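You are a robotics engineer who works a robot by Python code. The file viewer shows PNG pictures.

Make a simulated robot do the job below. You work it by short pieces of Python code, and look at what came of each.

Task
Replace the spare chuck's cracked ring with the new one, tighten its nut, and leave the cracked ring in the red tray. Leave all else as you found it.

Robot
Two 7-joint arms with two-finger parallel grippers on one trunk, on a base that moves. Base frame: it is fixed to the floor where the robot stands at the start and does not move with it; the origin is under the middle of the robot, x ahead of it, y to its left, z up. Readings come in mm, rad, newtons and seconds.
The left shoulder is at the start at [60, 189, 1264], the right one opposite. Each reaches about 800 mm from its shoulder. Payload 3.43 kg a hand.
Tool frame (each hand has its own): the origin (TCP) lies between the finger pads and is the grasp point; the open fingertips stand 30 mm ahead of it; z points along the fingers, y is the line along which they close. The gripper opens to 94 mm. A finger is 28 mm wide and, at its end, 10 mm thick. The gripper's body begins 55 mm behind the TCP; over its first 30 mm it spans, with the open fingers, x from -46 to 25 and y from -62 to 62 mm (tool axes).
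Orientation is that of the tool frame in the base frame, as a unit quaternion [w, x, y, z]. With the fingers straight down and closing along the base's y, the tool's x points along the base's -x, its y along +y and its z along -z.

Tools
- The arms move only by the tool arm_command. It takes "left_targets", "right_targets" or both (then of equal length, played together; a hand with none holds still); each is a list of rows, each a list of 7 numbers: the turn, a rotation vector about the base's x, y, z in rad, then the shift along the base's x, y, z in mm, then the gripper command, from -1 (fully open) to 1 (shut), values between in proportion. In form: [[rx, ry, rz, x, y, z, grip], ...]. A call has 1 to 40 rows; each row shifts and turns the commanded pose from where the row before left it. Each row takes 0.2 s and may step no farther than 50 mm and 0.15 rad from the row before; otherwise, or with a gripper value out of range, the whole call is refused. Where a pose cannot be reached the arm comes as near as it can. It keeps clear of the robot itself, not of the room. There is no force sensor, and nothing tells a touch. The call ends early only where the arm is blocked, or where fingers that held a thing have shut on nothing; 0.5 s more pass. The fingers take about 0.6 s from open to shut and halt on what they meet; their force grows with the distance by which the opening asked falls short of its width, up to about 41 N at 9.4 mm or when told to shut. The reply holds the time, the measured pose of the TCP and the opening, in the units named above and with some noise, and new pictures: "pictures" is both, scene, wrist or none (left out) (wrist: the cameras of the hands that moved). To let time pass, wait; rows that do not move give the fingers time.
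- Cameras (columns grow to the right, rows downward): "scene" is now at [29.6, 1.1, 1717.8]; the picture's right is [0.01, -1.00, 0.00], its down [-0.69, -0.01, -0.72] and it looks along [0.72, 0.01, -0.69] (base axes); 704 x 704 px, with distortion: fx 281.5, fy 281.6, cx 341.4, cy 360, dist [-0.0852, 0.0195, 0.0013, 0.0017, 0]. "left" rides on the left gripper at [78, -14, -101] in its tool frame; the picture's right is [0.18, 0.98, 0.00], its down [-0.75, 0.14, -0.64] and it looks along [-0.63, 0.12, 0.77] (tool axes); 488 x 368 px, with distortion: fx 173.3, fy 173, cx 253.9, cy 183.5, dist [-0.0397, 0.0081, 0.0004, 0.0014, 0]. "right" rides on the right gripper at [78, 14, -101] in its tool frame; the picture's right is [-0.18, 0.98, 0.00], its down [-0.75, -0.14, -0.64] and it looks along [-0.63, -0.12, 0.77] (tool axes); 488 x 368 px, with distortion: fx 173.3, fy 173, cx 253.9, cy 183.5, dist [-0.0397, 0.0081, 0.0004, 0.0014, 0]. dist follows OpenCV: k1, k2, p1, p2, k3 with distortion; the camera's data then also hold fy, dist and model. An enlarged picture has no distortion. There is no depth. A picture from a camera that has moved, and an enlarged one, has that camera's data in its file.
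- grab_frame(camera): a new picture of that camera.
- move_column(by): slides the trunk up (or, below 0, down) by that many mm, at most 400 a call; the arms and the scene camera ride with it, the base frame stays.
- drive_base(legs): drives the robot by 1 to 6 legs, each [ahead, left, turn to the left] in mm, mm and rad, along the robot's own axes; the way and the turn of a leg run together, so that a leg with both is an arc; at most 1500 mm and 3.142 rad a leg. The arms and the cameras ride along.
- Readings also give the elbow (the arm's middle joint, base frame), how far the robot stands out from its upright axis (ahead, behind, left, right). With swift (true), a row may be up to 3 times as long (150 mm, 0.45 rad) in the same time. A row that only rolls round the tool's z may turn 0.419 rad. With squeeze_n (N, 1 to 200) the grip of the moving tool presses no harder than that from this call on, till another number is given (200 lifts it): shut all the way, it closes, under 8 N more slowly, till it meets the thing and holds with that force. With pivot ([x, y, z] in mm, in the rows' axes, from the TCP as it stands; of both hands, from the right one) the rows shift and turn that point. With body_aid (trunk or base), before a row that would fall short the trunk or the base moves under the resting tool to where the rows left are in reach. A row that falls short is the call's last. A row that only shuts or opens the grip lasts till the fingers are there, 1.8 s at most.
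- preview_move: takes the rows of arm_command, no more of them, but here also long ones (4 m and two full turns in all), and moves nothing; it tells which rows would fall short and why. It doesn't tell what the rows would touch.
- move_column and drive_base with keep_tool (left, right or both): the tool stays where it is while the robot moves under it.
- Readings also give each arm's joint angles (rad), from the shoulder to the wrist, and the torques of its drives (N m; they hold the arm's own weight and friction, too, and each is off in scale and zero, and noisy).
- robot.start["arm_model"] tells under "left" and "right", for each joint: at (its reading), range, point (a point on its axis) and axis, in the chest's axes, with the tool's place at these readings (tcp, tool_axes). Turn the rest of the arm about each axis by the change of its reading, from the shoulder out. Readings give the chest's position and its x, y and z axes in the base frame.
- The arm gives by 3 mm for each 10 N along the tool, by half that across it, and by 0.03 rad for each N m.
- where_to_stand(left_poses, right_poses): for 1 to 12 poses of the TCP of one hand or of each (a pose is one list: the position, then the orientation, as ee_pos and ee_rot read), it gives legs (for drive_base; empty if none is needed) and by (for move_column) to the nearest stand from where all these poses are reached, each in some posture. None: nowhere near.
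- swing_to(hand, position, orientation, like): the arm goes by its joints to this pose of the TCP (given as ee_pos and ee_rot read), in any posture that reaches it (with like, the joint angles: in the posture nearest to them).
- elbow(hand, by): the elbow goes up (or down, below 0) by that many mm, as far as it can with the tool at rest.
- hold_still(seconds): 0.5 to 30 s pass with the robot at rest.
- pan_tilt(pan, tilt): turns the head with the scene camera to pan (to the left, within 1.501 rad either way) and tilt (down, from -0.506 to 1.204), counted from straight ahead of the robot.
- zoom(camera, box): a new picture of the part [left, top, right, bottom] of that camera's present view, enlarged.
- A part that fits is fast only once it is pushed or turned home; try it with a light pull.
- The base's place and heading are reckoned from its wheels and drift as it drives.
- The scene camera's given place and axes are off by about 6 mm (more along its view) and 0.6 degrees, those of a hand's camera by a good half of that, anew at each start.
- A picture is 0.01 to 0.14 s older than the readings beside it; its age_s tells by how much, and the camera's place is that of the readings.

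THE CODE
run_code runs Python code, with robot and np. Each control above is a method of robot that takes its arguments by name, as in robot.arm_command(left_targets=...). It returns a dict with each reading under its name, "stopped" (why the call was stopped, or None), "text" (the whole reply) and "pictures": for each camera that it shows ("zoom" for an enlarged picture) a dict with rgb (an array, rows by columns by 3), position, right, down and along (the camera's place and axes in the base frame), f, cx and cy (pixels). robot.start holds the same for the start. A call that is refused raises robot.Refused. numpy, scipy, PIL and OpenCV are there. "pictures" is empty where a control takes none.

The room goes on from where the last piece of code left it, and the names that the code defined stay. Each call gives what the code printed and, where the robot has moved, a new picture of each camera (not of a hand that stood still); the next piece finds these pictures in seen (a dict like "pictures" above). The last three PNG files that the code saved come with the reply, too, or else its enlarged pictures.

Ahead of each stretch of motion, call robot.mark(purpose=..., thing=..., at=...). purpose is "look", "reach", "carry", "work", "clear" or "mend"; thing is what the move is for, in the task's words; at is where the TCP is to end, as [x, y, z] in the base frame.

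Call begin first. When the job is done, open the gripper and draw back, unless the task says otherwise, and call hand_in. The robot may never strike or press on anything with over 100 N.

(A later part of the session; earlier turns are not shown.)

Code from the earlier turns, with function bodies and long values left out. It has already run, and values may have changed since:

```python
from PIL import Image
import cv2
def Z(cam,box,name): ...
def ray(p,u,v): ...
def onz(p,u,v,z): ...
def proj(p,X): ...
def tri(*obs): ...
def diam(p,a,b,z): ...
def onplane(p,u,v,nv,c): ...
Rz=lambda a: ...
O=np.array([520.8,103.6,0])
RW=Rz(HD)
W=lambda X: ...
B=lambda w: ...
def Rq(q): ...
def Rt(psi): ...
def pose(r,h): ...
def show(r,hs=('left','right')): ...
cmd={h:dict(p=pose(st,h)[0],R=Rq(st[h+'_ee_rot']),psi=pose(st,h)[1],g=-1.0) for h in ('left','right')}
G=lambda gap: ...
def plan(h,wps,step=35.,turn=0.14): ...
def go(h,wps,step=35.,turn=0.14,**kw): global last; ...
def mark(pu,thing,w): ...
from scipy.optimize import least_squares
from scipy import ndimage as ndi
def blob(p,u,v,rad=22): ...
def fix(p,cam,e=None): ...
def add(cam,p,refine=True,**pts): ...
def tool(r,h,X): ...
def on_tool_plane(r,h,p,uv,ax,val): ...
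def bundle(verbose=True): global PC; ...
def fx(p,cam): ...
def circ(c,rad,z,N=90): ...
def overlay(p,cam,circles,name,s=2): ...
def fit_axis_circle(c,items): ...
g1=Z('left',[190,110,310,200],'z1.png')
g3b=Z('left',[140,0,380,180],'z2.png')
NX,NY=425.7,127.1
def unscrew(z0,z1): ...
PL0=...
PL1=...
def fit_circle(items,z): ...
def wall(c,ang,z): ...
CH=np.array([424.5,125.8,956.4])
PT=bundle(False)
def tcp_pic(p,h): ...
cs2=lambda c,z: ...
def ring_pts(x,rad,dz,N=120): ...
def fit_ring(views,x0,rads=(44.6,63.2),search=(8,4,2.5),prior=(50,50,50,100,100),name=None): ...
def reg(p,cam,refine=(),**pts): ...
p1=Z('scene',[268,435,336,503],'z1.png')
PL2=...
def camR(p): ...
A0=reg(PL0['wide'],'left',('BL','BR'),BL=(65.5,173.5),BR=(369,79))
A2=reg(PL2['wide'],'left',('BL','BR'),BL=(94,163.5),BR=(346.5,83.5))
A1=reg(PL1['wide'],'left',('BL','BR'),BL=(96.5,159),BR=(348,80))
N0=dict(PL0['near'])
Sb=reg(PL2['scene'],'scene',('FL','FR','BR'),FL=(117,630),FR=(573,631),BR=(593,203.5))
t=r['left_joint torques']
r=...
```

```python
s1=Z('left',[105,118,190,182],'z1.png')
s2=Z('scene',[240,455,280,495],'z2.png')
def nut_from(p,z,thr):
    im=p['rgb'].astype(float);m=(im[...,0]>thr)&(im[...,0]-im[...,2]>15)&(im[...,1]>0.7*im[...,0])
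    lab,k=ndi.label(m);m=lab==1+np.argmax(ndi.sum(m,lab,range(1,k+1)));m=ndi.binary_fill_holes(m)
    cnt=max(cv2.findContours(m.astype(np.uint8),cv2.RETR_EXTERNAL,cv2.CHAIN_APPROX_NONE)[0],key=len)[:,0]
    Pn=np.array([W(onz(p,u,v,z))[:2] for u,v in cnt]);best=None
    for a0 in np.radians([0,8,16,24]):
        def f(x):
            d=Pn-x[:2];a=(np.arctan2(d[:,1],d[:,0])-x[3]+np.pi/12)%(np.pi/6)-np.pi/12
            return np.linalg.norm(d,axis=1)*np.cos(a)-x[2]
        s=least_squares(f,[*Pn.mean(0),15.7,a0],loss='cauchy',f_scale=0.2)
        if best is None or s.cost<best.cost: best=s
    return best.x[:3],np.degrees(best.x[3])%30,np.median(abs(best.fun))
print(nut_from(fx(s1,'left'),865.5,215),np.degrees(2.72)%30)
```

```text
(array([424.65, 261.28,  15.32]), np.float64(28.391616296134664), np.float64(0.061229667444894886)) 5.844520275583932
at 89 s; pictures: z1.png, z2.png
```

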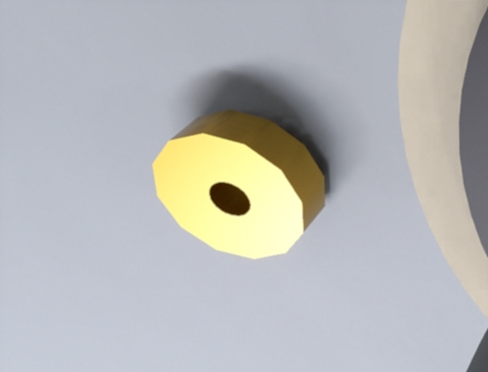

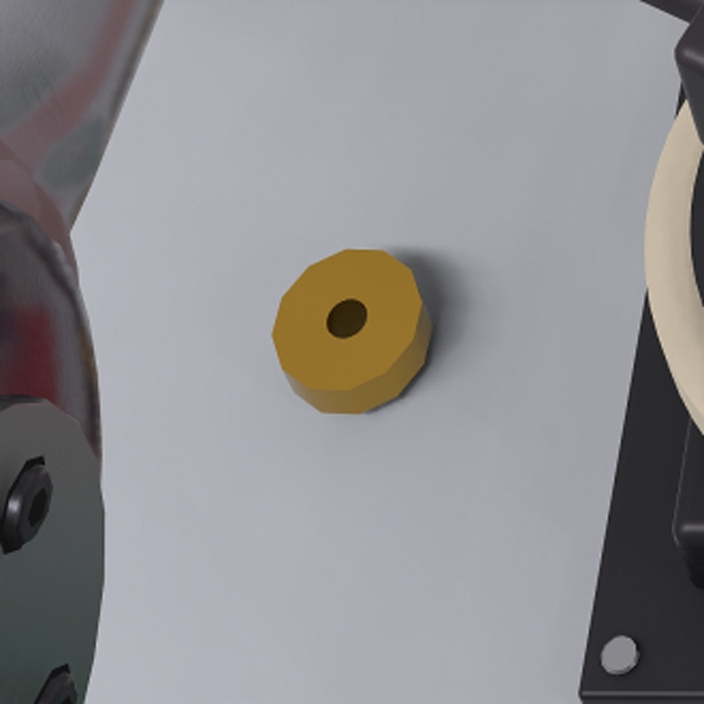

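```python
mark('reach','nut',[424.5,263,883])
r=go('left',[(None,None,G(52),1),([NX,127,995],None,None,2),([425.7,155,1003],2.70,None,1),([425.7,215,995],2.65,None,2),([425.7,255,960],2.6,G(48),2),([425.7,263,915],2.59,None,2),([425.7,263,882.5],None,None,3)])
s3=Z('left',[190,110,310,200],'z1.png')
print(tcp_pic(s3,'left')[0])
```

```text
cmd [425.7 263.  882.5] 2.590
left [424.5 261.8 883.6] psi 2.587 tilt(mrad) [ 1.99 -2.01] gap 47.8 q [0.2  0.87 0.61 1.48 0.   0.18 2.39] tau [  0.93 -13.11  -6.44  -1.84   0.1    0.     0.15]
stopped None t 91.9 chest [527.7, 101.4, 1266.8]
[423.97 262.85 883.45]
at 92 s; pictures: scene, left, z1.png
```

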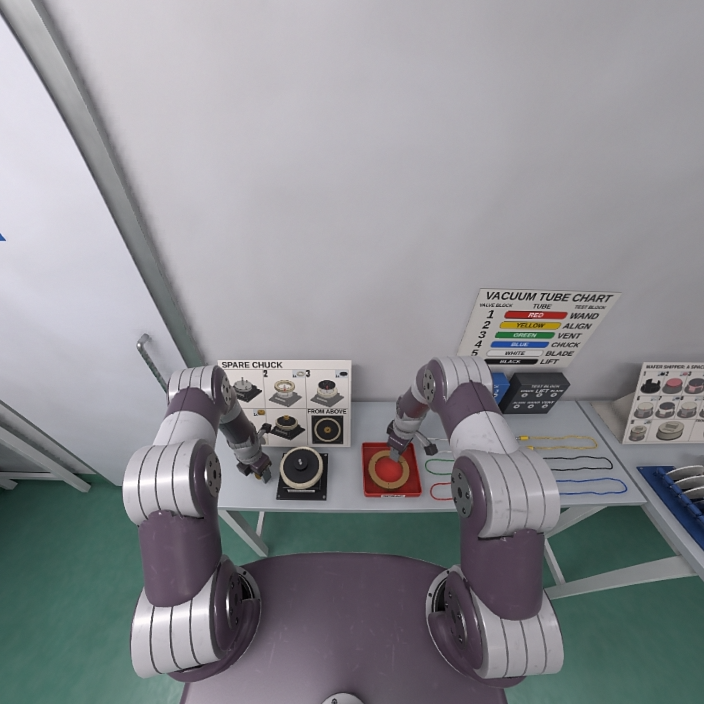

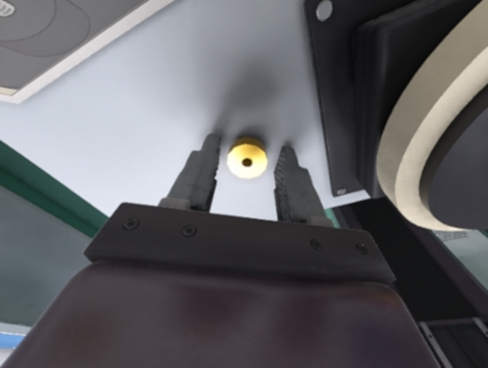

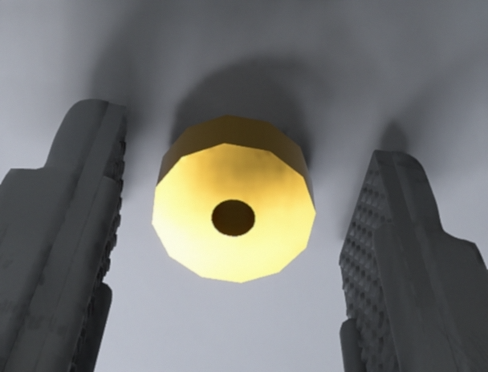

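```python
r=go('left',[(None,None,1.0,1)])
mark('carry','nut',[424.5,125.8,979])
r=go('left',[([425.7,263,910],None,None,1),([425.7,255,962],2.61,None,2),([425.7,215,998],2.65,None,2),([425.7,155,1006],2.70,None,2),([425.6,127.3,1003],2.72,None,2),([425.6,127.3,994],None,None,1)])
NU=dict(r=r,near=Z('left',[190,110,310,200],'z1.png'),wide=Z('left',[140,0,360,165],'z2.png'),scene=Z('scene',[268,435,336,503],'z3.png'),right=Z('right',[398,235,488,303],'z4.png'))
Image.fromarray(np.hstack([NU[k]['rgb'] for k in ('wide','near')])).save('z5.png');print(tcp_pic(NU['wide'],'left')[0])
```

```text
cmd [425.7 263.  882.5] 2.590
left [424.43 262.11 883.4 ] psi 2.586 tilt(mrad) [ 2.   -0.01] gap 28.8 q [0.2  0.87 0.61 1.48 0.   0.18 2.39] tau [  0.52 -13.61  -6.49  -1.94   0.02  -0.01   0.1 ]
stopped None t 92.7 chest [527.8, 101.5, 1266.8]
cmd [425.6 127.3 994. ] 2.720
left [425.38 125.96 996.  ] psi 2.722 tilt(mrad) [ 2.12 -1.87] gap 28.8 q [-0.17  0.54  0.56  1.69 -0.    0.35  2.9 ] tau [  0.66 -12.61  -6.92  -2.46   0.05  -0.06   0.02]
stopped None t 95.1 chest [527.6, 100.9, 1266.8]
[424.   126.73 994.92]
at 95 s; pictures: scene, left, z3.png, z4.png, z5.png
```

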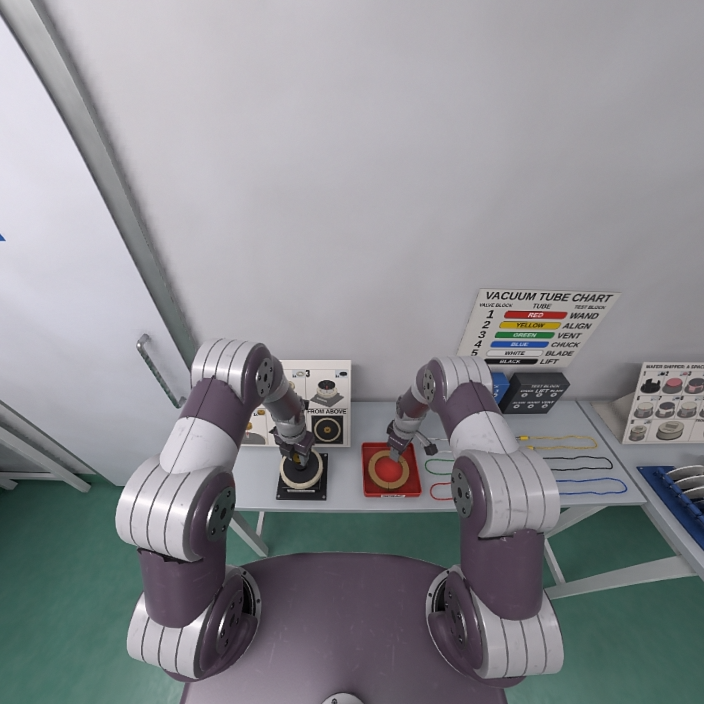

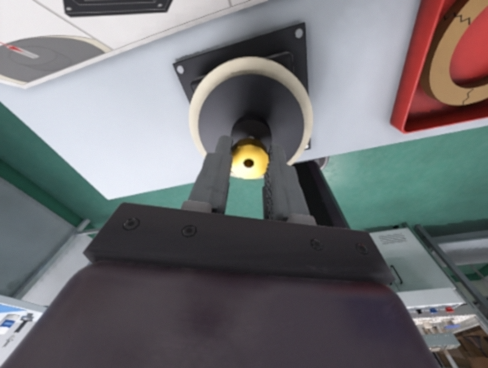

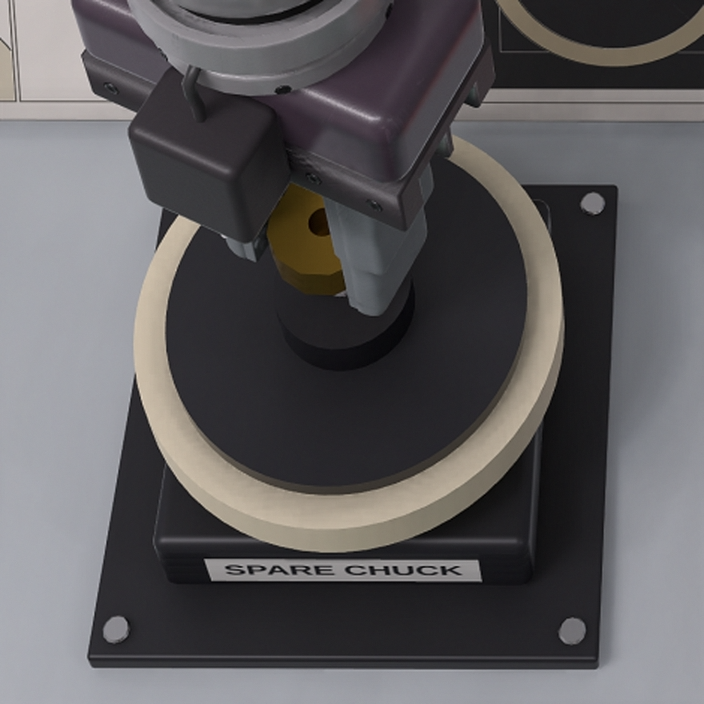

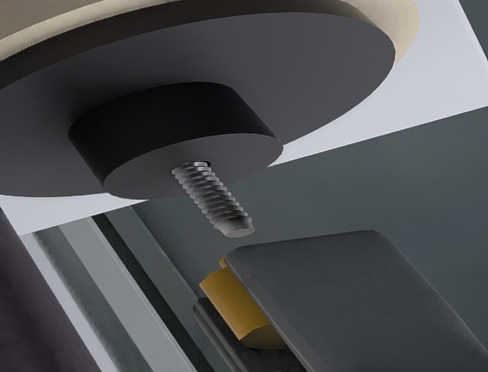

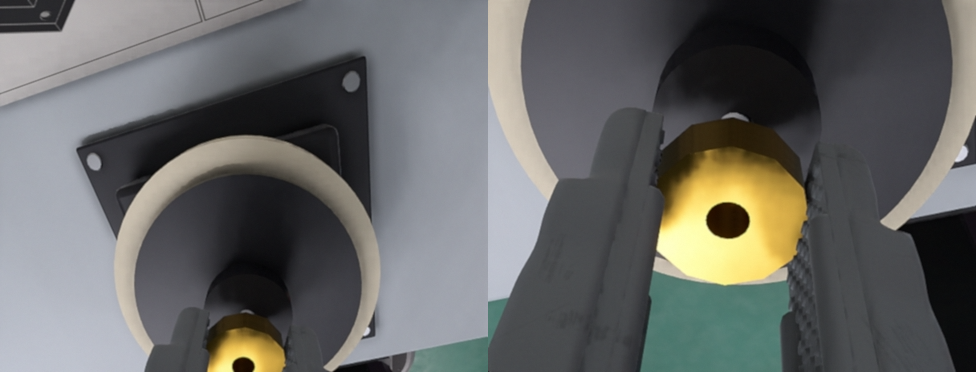

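```python
A3=reg(NU['wide'],'left',('BL','BR'),BL=(94,161),BR=(351,81.5))
A4=reg(g3b,'left',('BL','BR'),BL=(72,160),BR=(326.5,73))
hc=camR(A4).T@(B([*PT['stud'][:2],957.4])-A4['position']);print('nut top',W(A3['position']+camR(A3)@hc))
Sc=reg(NU['scene'],'scene',('FL','FR','BR'),FL=(116,630),FR=(572,631),BR=(592,203.5))
for zz in (976,977,978): print(W(onz(Sc,323,221.5,zz)))
```

```text
reg [-0.38  0.1   0.35 -0.44 -0.09 -0.76] px [ 0.05  0.06 -0.09 -0.04]
reg [-0.99  0.31 -0.18 -0.22 -1.19 -0.95] px [-0.11  0.05 -0.02 -0.01]
nut top [424.18 126.42 978.49]
reg [-0.04 -0.16  0.13 -0.02 -0.09 -0.56] px [-0.14  0.19 -0.05 -0.39  0.21  0.21]
[424.6 127.1 976. ]
[424.08 126.93 977.  ]
[423.57 126.76 978.  ]
at 95 s; pictures: none, as the robot has not moved
```

```python
r=go('left',[([425.9,126.6,991],None,None,1),([425.9,126.6,984],None,None,3)])
t=r['left_joint torques']
if t[1]<-11 and pose(r,'left')[0][2]<987.5:
    r=go('left',[([425.8,126.7,976],None,None,3)])
u1=Z('left',[190,110,310,200],'z1.png');u2=Z('right',[398,235,488,303],'z4.png')
```

```text
cmd [425.9 126.6 984. ] 2.720
left [425.14 125.58 984.8 ] psi 2.722 tilt(mrad) [ 2.12 -1.87] gap 28.8 q [-0.17  0.57  0.57  1.67 -0.    0.33  2.9 ] tau [  0.59 -12.71  -6.94  -2.44  -0.04  -0.05   0.09]
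stopped None t 96.2 chest [527.4, 101.0, 1266.8]
cmd [425.8 126.7 976. ] 2.720
left [425.74 127.1  978.  ] psi 2.722 tilt(mrad) [ 2.12 -1.87] gap 28.8 q [-0.18  0.59  0.57  1.66 -0.    0.32  2.9 ] tau [ 0.73 -9.93 -5.85 -2.37  0.1  -0.02  0.  ]
stopped None t 97.1 chest [526.1, 101.6, 1267.7]
at 97 s; pictures: scene, left, z1.png, z4.png
```

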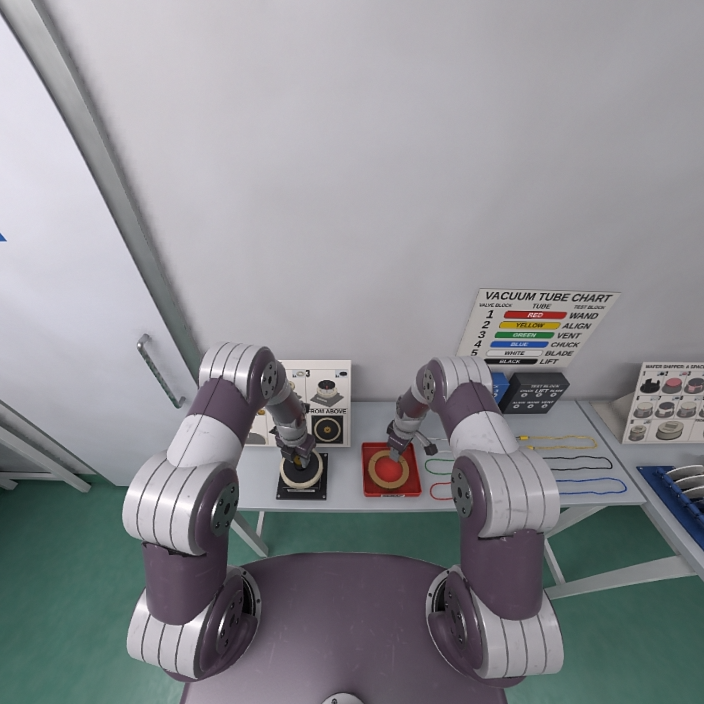

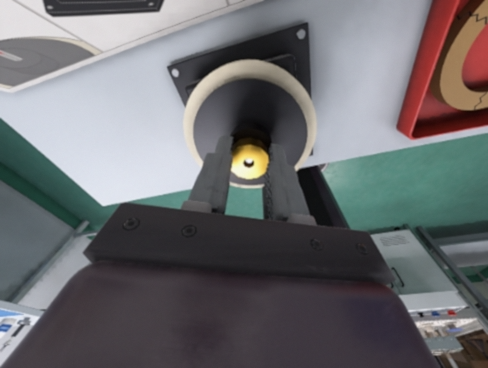

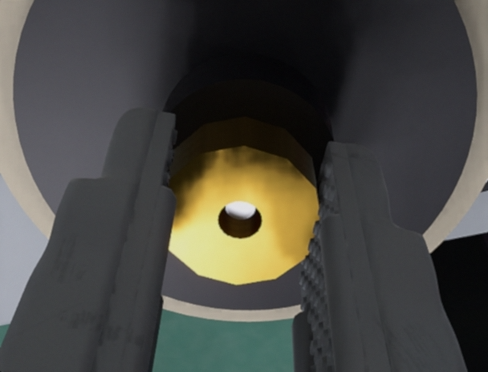

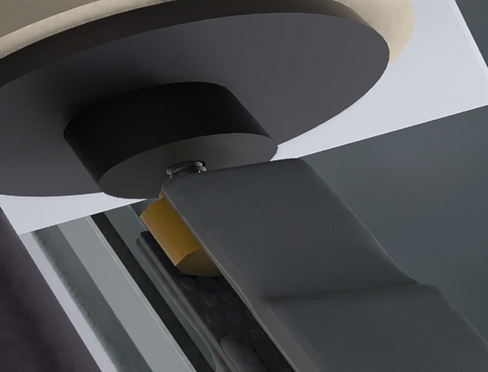

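```python
NX,NY=425.8,126.8
mark('work','nut',[424.5,125.8,976])
r=go('left',[([NX,NY,975.0],-3.08,1.0,None)],turn=0.33)
u3=Z('left',[190,110,310,200],'z1.png');u4=Z('right',[398,235,488,303],'z4.png')
```

```text
cmd [425.8 126.8 975. ] -3.080
left [426.   126.09 978.3 ] psi -3.077 tilt(mrad) [3.82 1.19] gap 28.8 q [-0.17  0.58  0.59  1.64  0.    0.32 -2.9 ] tau [  0.29 -10.1   -5.52  -2.25  -0.02  -0.41   0.04]
stopped None t 101.1 chest [526.1, 101.8, 1267.6]
at 101 s; pictures: scene, left, z1.png, z4.png
```

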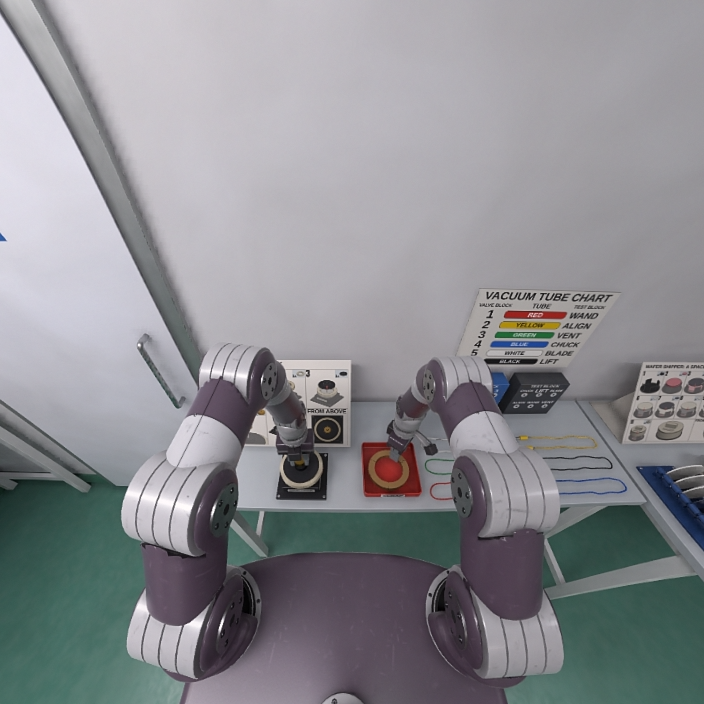

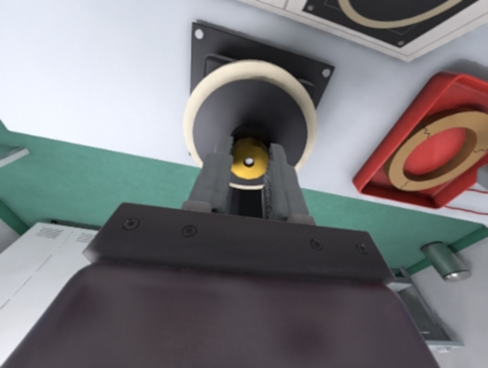

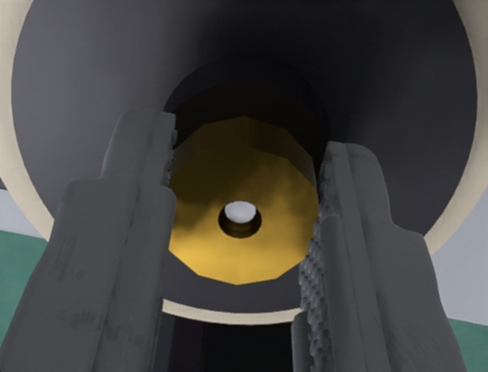

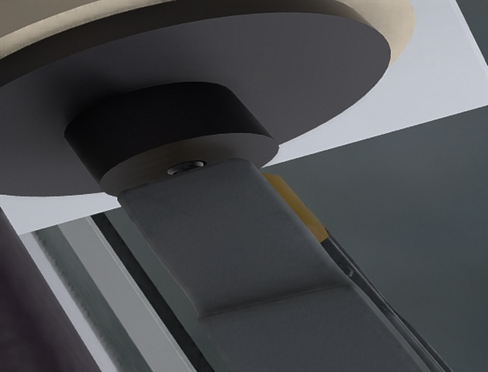

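```python
def screw(z0,z1,end=-3.08,turn=0.39):
    mark('work','nut',[424.5,125.8,z1+1])
    r=go('left',[(None,None,G(43),1),([NX,NY,z0],2.72,None,15),(None,None,1.0,1),([NX,NY,z1],end,1.0,None)],turn=turn)
    return r,Z('left',[208,130,290,192],'z1.png')
v0=Z('left',[208,130,290,192],'z1.png')
r,v1=screw(976.5,974.9)
if abs(r['left_joint torques'][6])<0.25 and not r['stopped']: r,v2=screw(975.4,973.8)
Image.fromarray(np.hstack([v['rgb'] for v in (v0,v1,v2)])).save('z1.png');u4=Z('right',[398,235,488,303],'z4.png')
```

```text
cmd [425.8 126.8 974.9] -3.080
left [425.86 126.13 975.8 ] psi -3.083 tilt(mrad) [-2.5   1.32] gap 31.0 q [-0.18  0.56  0.64  1.62  0.    0.32 -2.91] tau [  0.28 -11.58  -6.13  -1.81   0.09   0.53   0.01]
stopped None t 108.8 chest [526.2, 101.0, 1267.6]
cmd [425.8 126.8 973.8] -3.080
left [425.29 126.49 974.3 ] psi -3.090 tilt(mrad) [ 2.5  -1.33] gap 28.7 q [-0.18  0.56  0.66  1.59 -0.01  0.33 -2.91] tau [  0.19 -10.3   -5.27  -1.13   0.07   0.5   -0.02]
stopped None t 116.6 chest [526.0, 101.0, 1267.6]
at 117 s; pictures: scene, left, z1.png, z4.png
```

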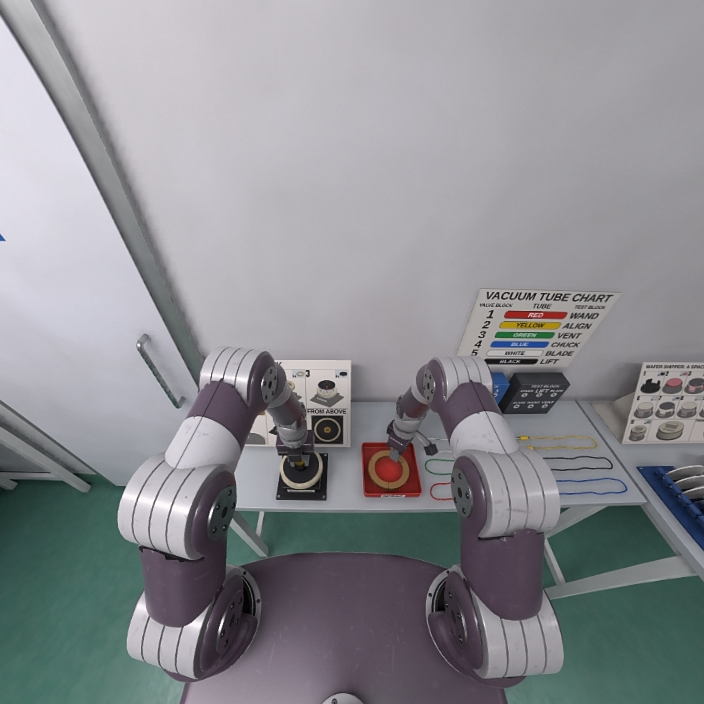

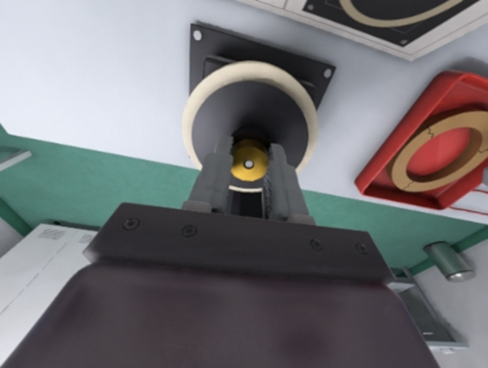

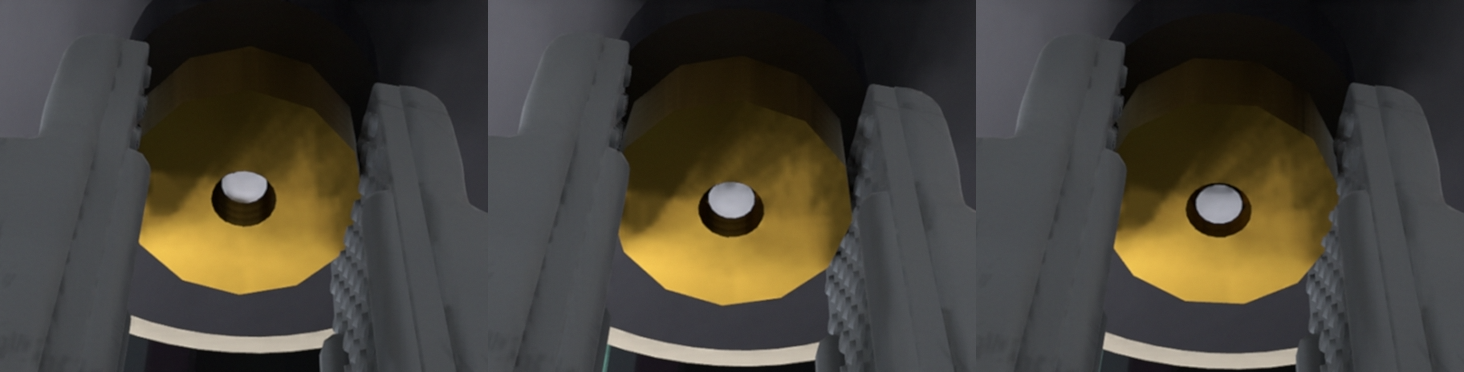

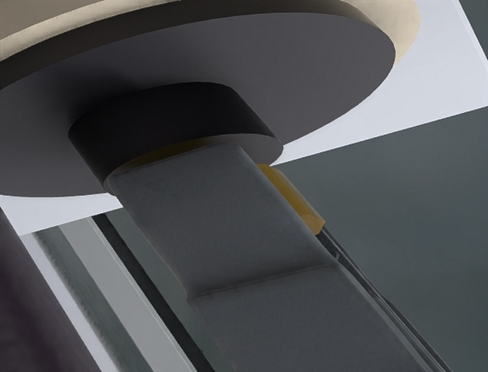

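```python
NX,NY=425.1,126.9
r,v3=screw(974.8,973.6,end=-1.9)
if abs(r['left_joint torques'][6])<0.2 and not r['stopped']:
    r=go('left',[([NX,NY,973.2],-3.08,1.0,5)])
v4=Z('left',[208,130,290,192],'z1.png')
Image.fromarray(np.hstack([v['rgb'] for v in (v3,v4)])).save('z1.png');u4=Z('right',[398,235,488,303],'z4.png')
```

```text
cmd [425.1 126.9 973.6] -1.900
left [423.58 125.46 975.4 ] psi -1.905 tilt(mrad) [-1.55  1.26] gap 30.5 q [-0.18  0.55  0.67  1.6   0.01  0.32 -1.74] tau [  1.29 -11.27  -5.84  -1.74  -0.23   0.19   0.01]
stopped None t 123.9 chest [525.4, 100.3, 1267.7]
cmd [425.1 126.9 973.2] -3.080
left [423.7  125.65 974.3 ] psi -3.085 tilt(mrad) [3.82 1.18] gap 30.5 q [-0.17  0.55  0.67  1.59  0.01  0.33 -2.92] tau [  1.71 -11.3   -6.94  -2.91  -0.06  -0.32   0.04]
stopped None t 125.2 chest [525.1, 100.7, 1267.7]
at 125 s; pictures: scene, z1.png, z4.png
```

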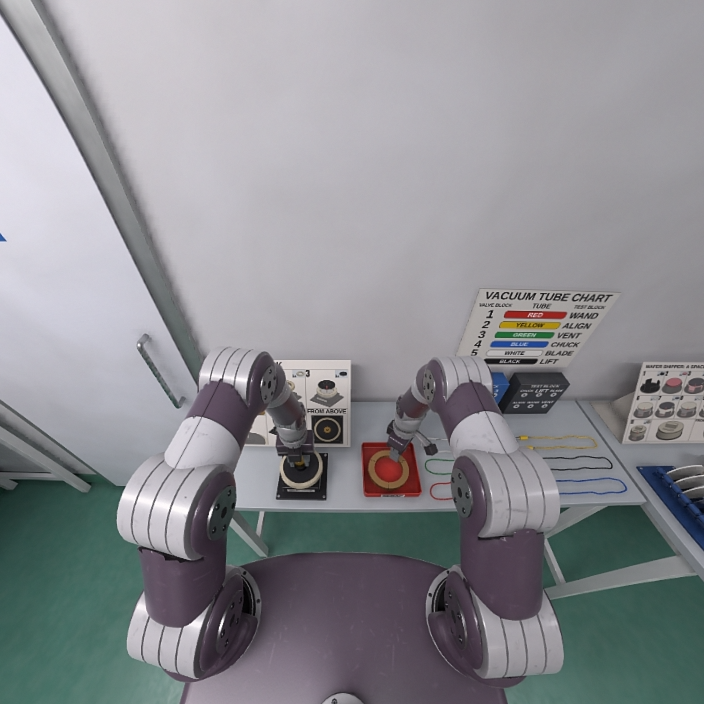

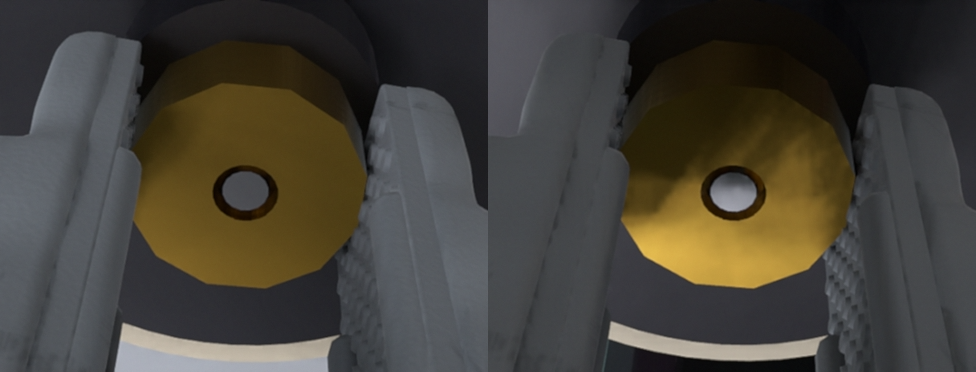

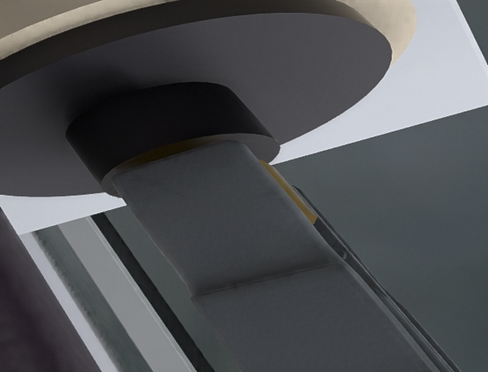

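```python
NX,NY=425.5,126.9
mark('work','nut',[424.5,125.8,973.5])
r=go('left',[(None,None,G(43),1),([NX,NY,972.6],0.15,None,9),(None,None,1.0,1),(None,-0.25,1.0,3)])
pics=[Z('left',[208,130,290,192],'z1.png')]
while r['left_joint torques'][6]>-0.15 and cmd['left']['psi']>-2.7 and not r['stopped']:
    r=go('left',[(None,cmd['left']['psi']-0.4,1.0,3)]);pics.append(Z('left',[208,130,290,192],'z1.png'))
Image.fromarray(np.hstack([v['rgb'][:,100:390] for v in pics[-5:]])).save('z1.png');u4=Z('right',[398,235,488,303],'z4.png')
```

```text
cmd [425.5 126.9 972.6] -0.250
left [424.25 126.09 972.9 ] psi -0.252 tilt(mrad) [ 0.29 -1.98] gap 30.6 q [-0.18  0.56  0.67  1.59 -0.01  0.33 -0.07] tau [  0.71 -12.28  -8.13  -3.72   0.01  -0.31   0.  ]
stopped None t 129.2 chest [526.2, 101.3, 1268.8]
cmd [425.5 126.9 972.6] -0.650
left [424.28 126.23 972.8 ] psi -0.653 tilt(mrad) [-0.11 -2.  ] gap 30.6 q [-0.18  0.56  0.67  1.59 -0.01  0.32 -0.47] tau [  0.54 -12.65  -7.09  -2.63  -0.04  -0.21   0.07]
stopped None t 130.2 chest [526.7, 101.0, 1268.8]
cmd [425.5 126.9 972.6] -1.050
left [424.4  126.42 972.7 ] psi -1.055 tilt(mrad) [-0.51 -1.93] gap 30.6 q [-0.18  0.56  0.67  1.59 -0.01  0.32 -0.87] tau [  0.54 -12.33  -7.    -2.55  -0.05  -0.21   0.05]
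stopped None t 131.1 chest [526.7, 101.0, 1268.8]
cmd [425.5 126.9 972.6] -1.450
left [424.57 126.52 972.6 ] psi -1.452 tilt(mrad) [-0.88 -1.8 ] gap 30.6 q [-0.18  0.56  0.67  1.59 -0.01  0.32 -1.26] tau [  0.45 -12.56  -6.89  -2.47  -0.09  -0.14   0.02]
stopped None t 132.0 chest [526.7, 101.0, 1268.8]
cmd [425.5 126.9 972.6] -1.850
left [425.53 126.28 973.3 ] psi -1.843 tilt(mrad) [-1.21 -1.59] gap 30.6 q [-0.18  0.56  0.67  1.6  -0.    0.32 -1.66] tau [  0.34 -12.64  -6.98  -2.34  -0.28  -0.12  -0.11]
stopped None t 132.9 chest [526.7, 101.0, 1268.8]
cmd [425.5 126.9 972.6] -2.250
left [425.66 125.89 973.3 ] psi -2.261 tilt(mrad) [ 1.3  -1.52] gap 29.7 q [-0.18  0.56  0.66  1.59 -0.    0.32 -2.08] tau [  0.51 -12.08  -7.01  -2.49   0.14  -0.03   0.11]
stopped None t 133.8 chest [526.7, 100.9, 1268.8]
cmd [425.5 126.9 972.6] -2.650
left [425.57 125.84 973.3 ] psi -2.635 tilt(mrad) [ 3.73 -2.46] gap 28.9 q [-0.18  0.56  0.66  1.59 -0.    0.33 -2.45] tau [ -0.01 -12.07  -7.2   -2.48  -0.61   0.05  -0.61]
stopped None t 134.7 chest [526.7, 100.9, 1268.8]
at 135 s; pictures: scene, left, z1.png, z4.png
```

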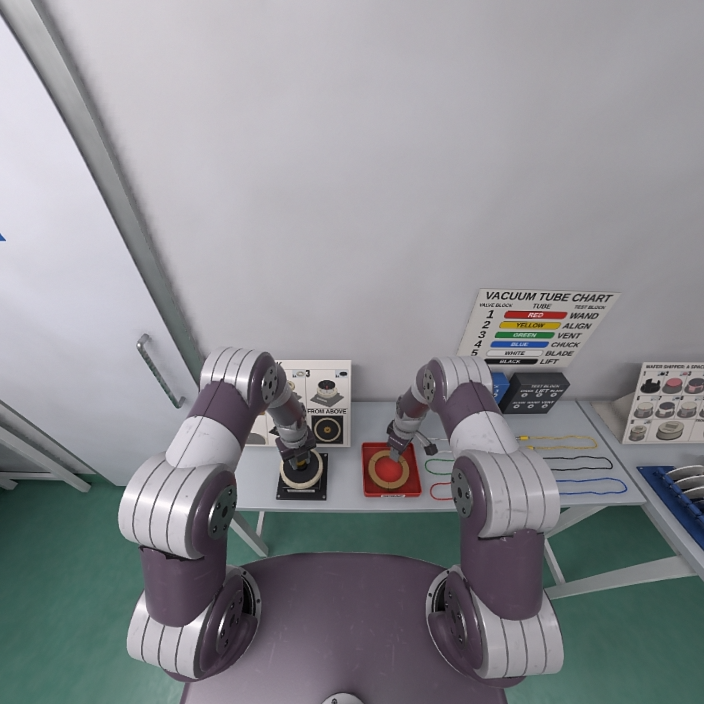

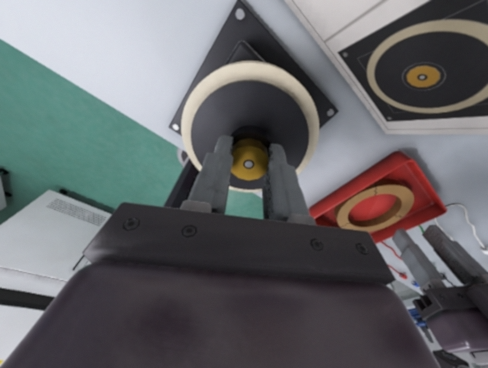

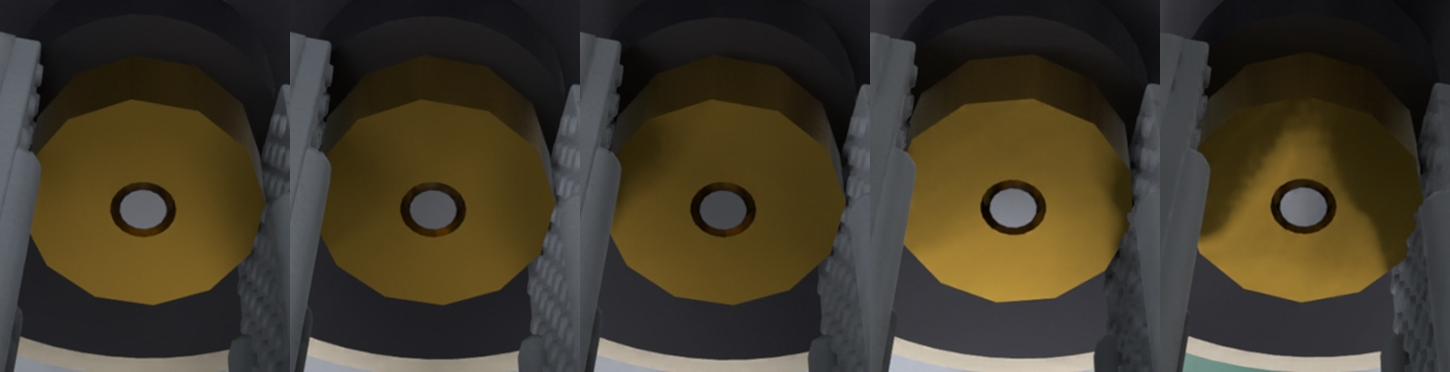

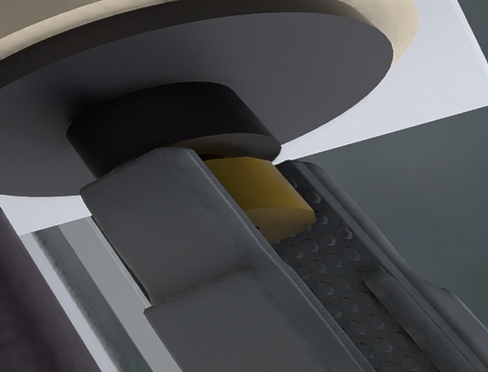

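```python
def nut_angle(p,cam,z=956.3,c0=None):
    q=fix(p,cam);im=p['rgb'].astype(float)
    g=ndi.gaussian_filter(im[...,0]-im[...,2],0.8)
    c=W(onz(q,*blob(p,*c0,30),z))[:2] if c0 is not None else CH[:2]
    def score(a,ap):
        S=0
        for k in (0,):
            an=a+np.arange(12)*np.pi/6;t=np.linspace(-3.9,3.9,9)
            N=np.stack([np.cos(an),np.sin(an)],1);T=np.stack([-np.sin(an),np.cos(an)],1);v=[]
            for d in (-0.18,0.18):
                Pn=(c+N[:,None]*(ap+d)+T[:,None]*t[None,:,None]).reshape(-1,2)
                uv=proj(q,np.c_[Pn,np.full(len(Pn),z)]@RW.T+O);v.append(ndi.map_coordinates(g,[uv[:,1],uv[:,0]],order=1))
            S+=np.sqrt(abs(v[0]-v[1])).sum()
        return S
    best=(-1,);cc=c.copy()
    for dx in (-.3,0,.3):
        for dy in (-.3,0,.3):
            c=cc+[dx,dy]
            best=max(best,max((score(np.radians(a),ap),a,round(ap,2),dx,dy) for a in range(30) for ap in np.arange(15.2,15.9,0.1)))
    return best
for p,c0 in zip(pics[-5:],[(243,209),(243,209),(243,209),(243,207),(243,206)]): print(nut_angle(p,'left',c0=c0))
print('original',nut_angle(g1,'left',c0=(238.5,219)))
w1=Z('right',[405,240,465,285],'z1.png');Image.fromarray((255*(w1['rgb']/255.)**0.5).astype(np.uint8)).resize((976,744),Image.BICUBIC).save('z1.png')
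```

```text
(np.float64(520.3691824622542), 29, np.float64(15.5), 0, 0)
(np.float64(502.83014614957307), 6, np.float64(15.5), 0, 0)
(np.float64(506.22045986957266), 14, np.float64(15.5), 0, 0)
(np.float64(563.8145908824632), 7, np.float64(15.4), 0, 0)
(np.float64(443.303690648883), 22, np.float64(15.5), 0, 0)
original (np.float64(628.3158783532972), 15, np.float64(15.7), 0.3, 0)
at 135 s; pictures: z1.png
```

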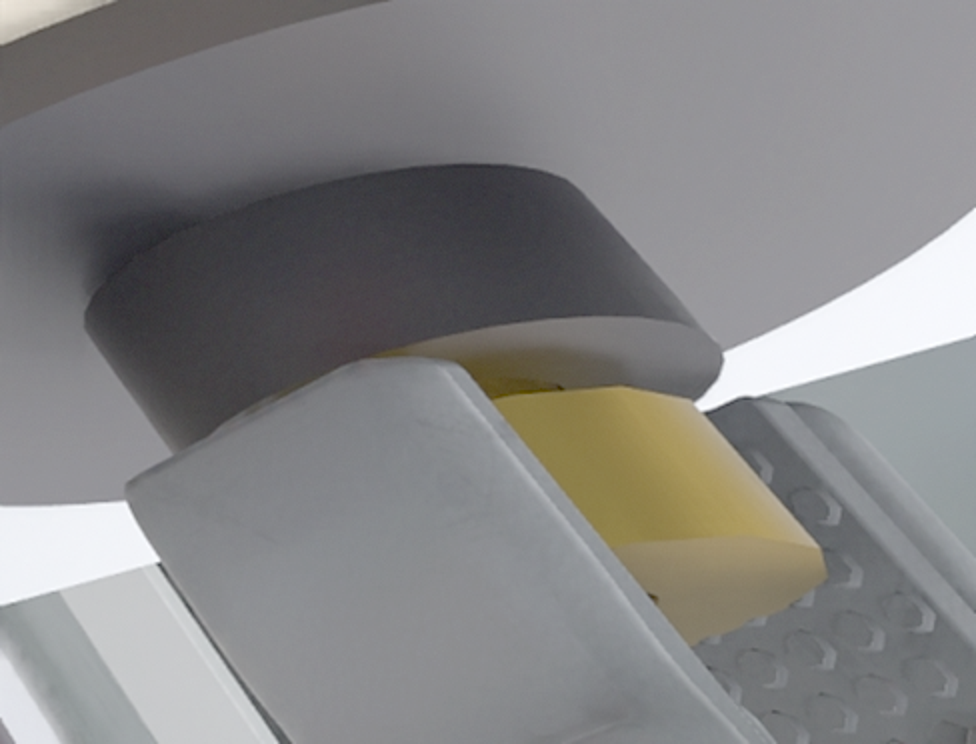

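```python
r=go('left',[(None,-3.07,1.0,4)]);w2=Z('left',[208,130,290,192],'z1.png')
print(nut_angle(w2,'left',c0=(243,206)))
```

```text
cmd [425.5 126.9 972.6] -3.070
left [425.54 125.7  973.4 ] psi -3.065 tilt(mrad) [-3.81 -1.22] gap 30.6 q [-0.18  0.56  0.67  1.6  -0.01  0.32 -2.88] tau [ -0.18 -12.53  -7.02  -2.59  -0.36  -0.13  -0.38]
stopped None t 135.8 chest [526.7, 101.0, 1268.8]
blob off 243 206 243.1165876777251 211.23222748815166
(np.float64(551.8458870295456), 15, np.float64(15.3), 0, 0)
at 136 s; pictures: scene, left, z1.png
```

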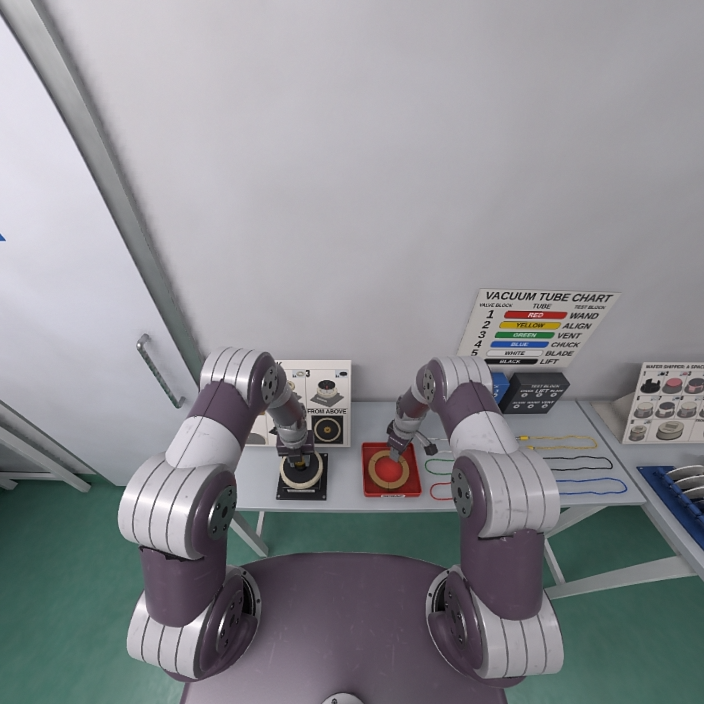

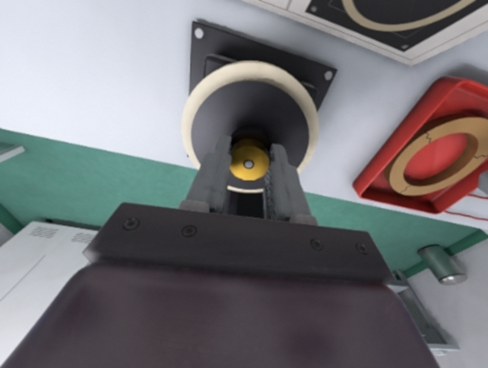

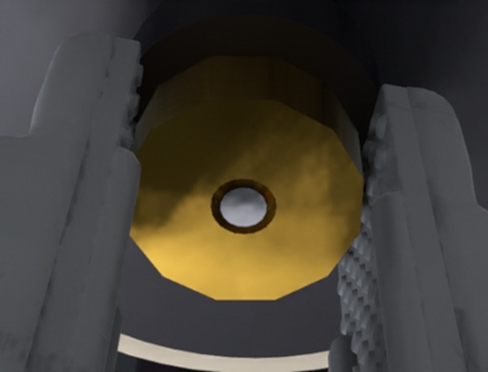

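```python
r=go('left',[(None,None,G(40),1),([NX,NY,972.0],-2.73,None,2),(None,None,1.0,1),(None,-3.06,1.0,4)]);w3=Z('left',[208,130,290,192],'z1.png')
print(nut_angle(w3,'left',c0=(243,206)))
```

```text
cmd [425.5 126.9 972. ] -3.060
left [424.61 125.49 972.6 ] psi -3.048 tilt(mrad) [ 0.62 -1.9 ] gap 30.6 q [-0.18  0.56  0.67  1.6  -0.01  0.32 -2.87] tau [  0.39 -11.96  -7.39  -2.78  -0.27  -0.03  -0.35]
stopped None t 138.5 chest [526.7, 101.0, 1268.9]
blob off 243 206 244.86774193548388 207.75806451612902
(np.float64(519.6425200030645), 16, np.float64(15.4), 0, 0)
at 139 s; pictures: scene, z1.png
```

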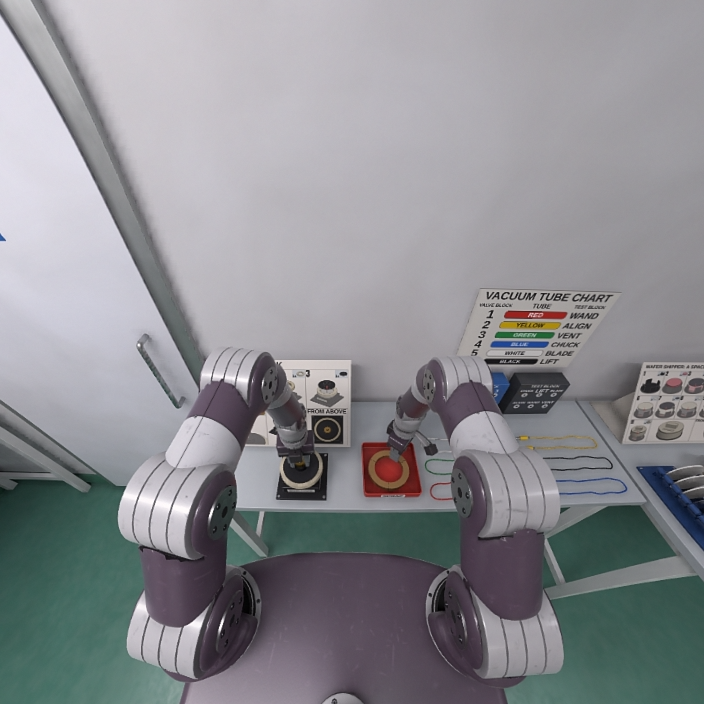

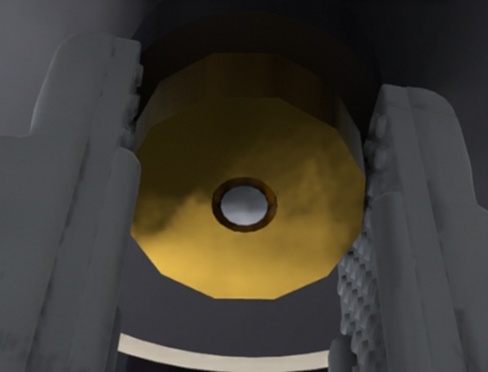

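```python
mark('clear','nut',[400,255,1085])
lr,lc=plan('left',[(None,None,G(55),1),([NX,NY,1012],-2.92,G(70),2),([400,255,1085],-2.35,-1.0,5)])
rr_,rc=plan('right',[(None,None,None,1),([420,-235,1075],None,-1.0,7)])
r=robot.arm_command(left_targets=lr,right_targets=rr_);cmd['left'],cmd['right']=lc,rc;show(r)
y1=Z('scene',[268,440,336,508],'z1.png');y2=Z('scene',[210,345,450,525],'z2.png')
y3=Z('right',[330,130,488,300],'z3.png')
print(nut_angle(y1,'scene',c0=(336,204)))
```

```text
left [ 400.13  253.23 1085.2 ] psi -2.354 tilt(mrad) [0. 0.] gap 94.0 q [ 0.19  0.22  0.58  1.81 -0.    0.52 -2.54] tau [ 0.53 -9.25 -7.25 -3.7   0.01  0.07  0.05]
right [ 417.5  -235.88 1076.8 ] psi 0.897 tilt(mrad) [0. 0.] gap 93.8 q [ 0.14  0.27  0.59  1.74 -0.    0.54 -1.03] tau [ -0.93 -11.18  -7.66  -4.21  -0.13   0.03   0.02]
stopped None t 141.4 chest [526.0, 101.7, 1268.8]
blob off 336 204 336.34201954397395 201.0
(np.float64(500.73151576609547), 16, np.float64(15.5), 0.3, 0)
at 141 s; pictures: scene, right, left, z1.png, z2.png, z3.png
```

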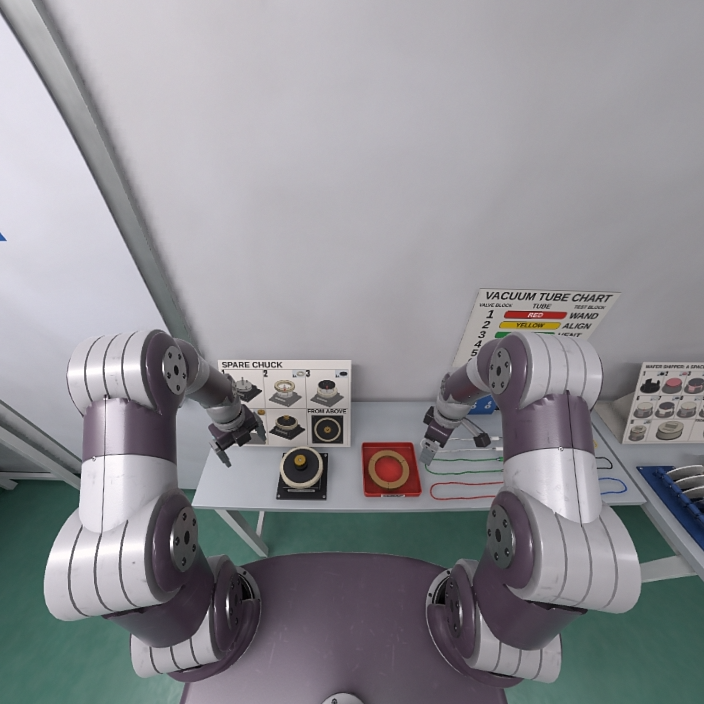

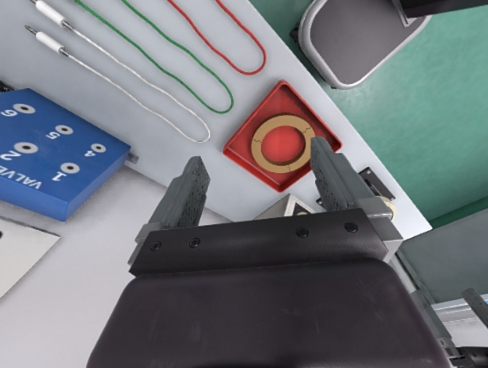

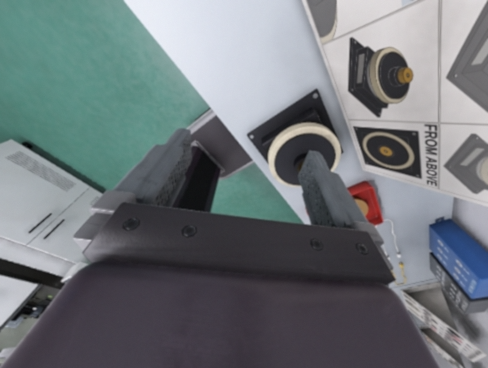

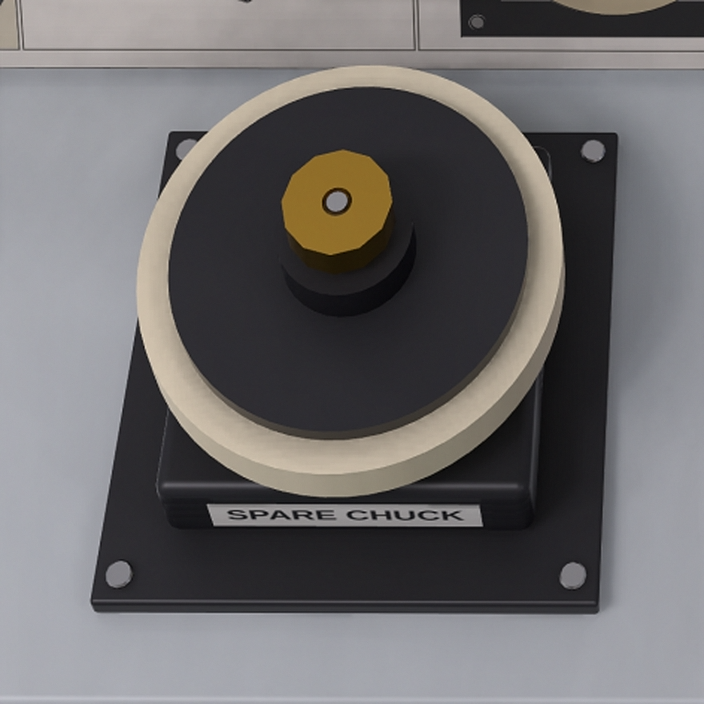

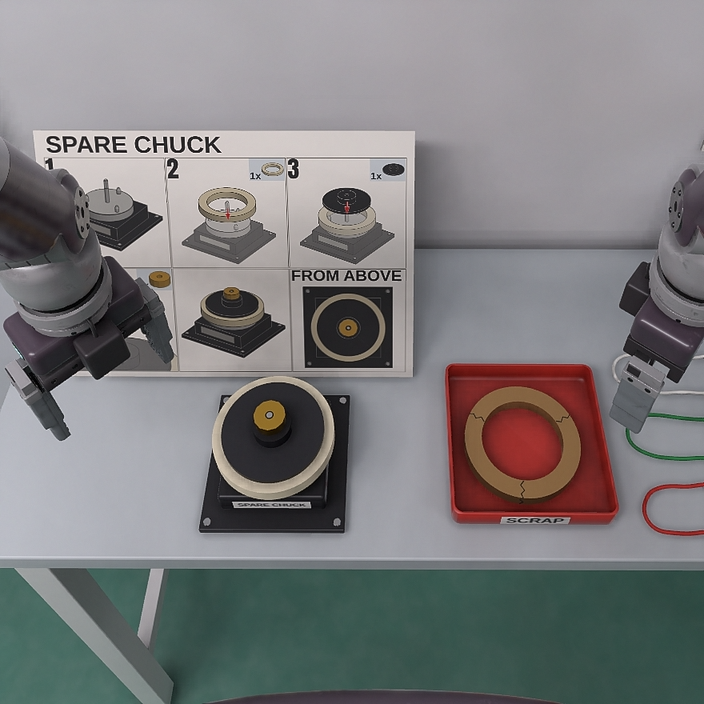

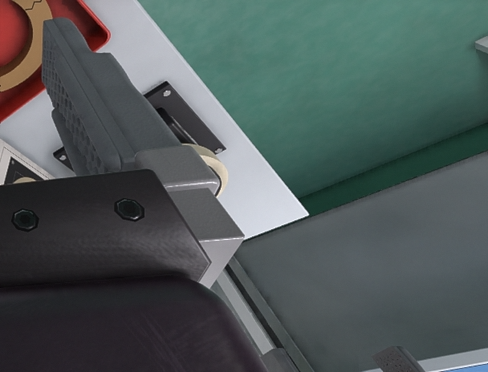

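Request:
hand_in()

```text
Handed in.
```

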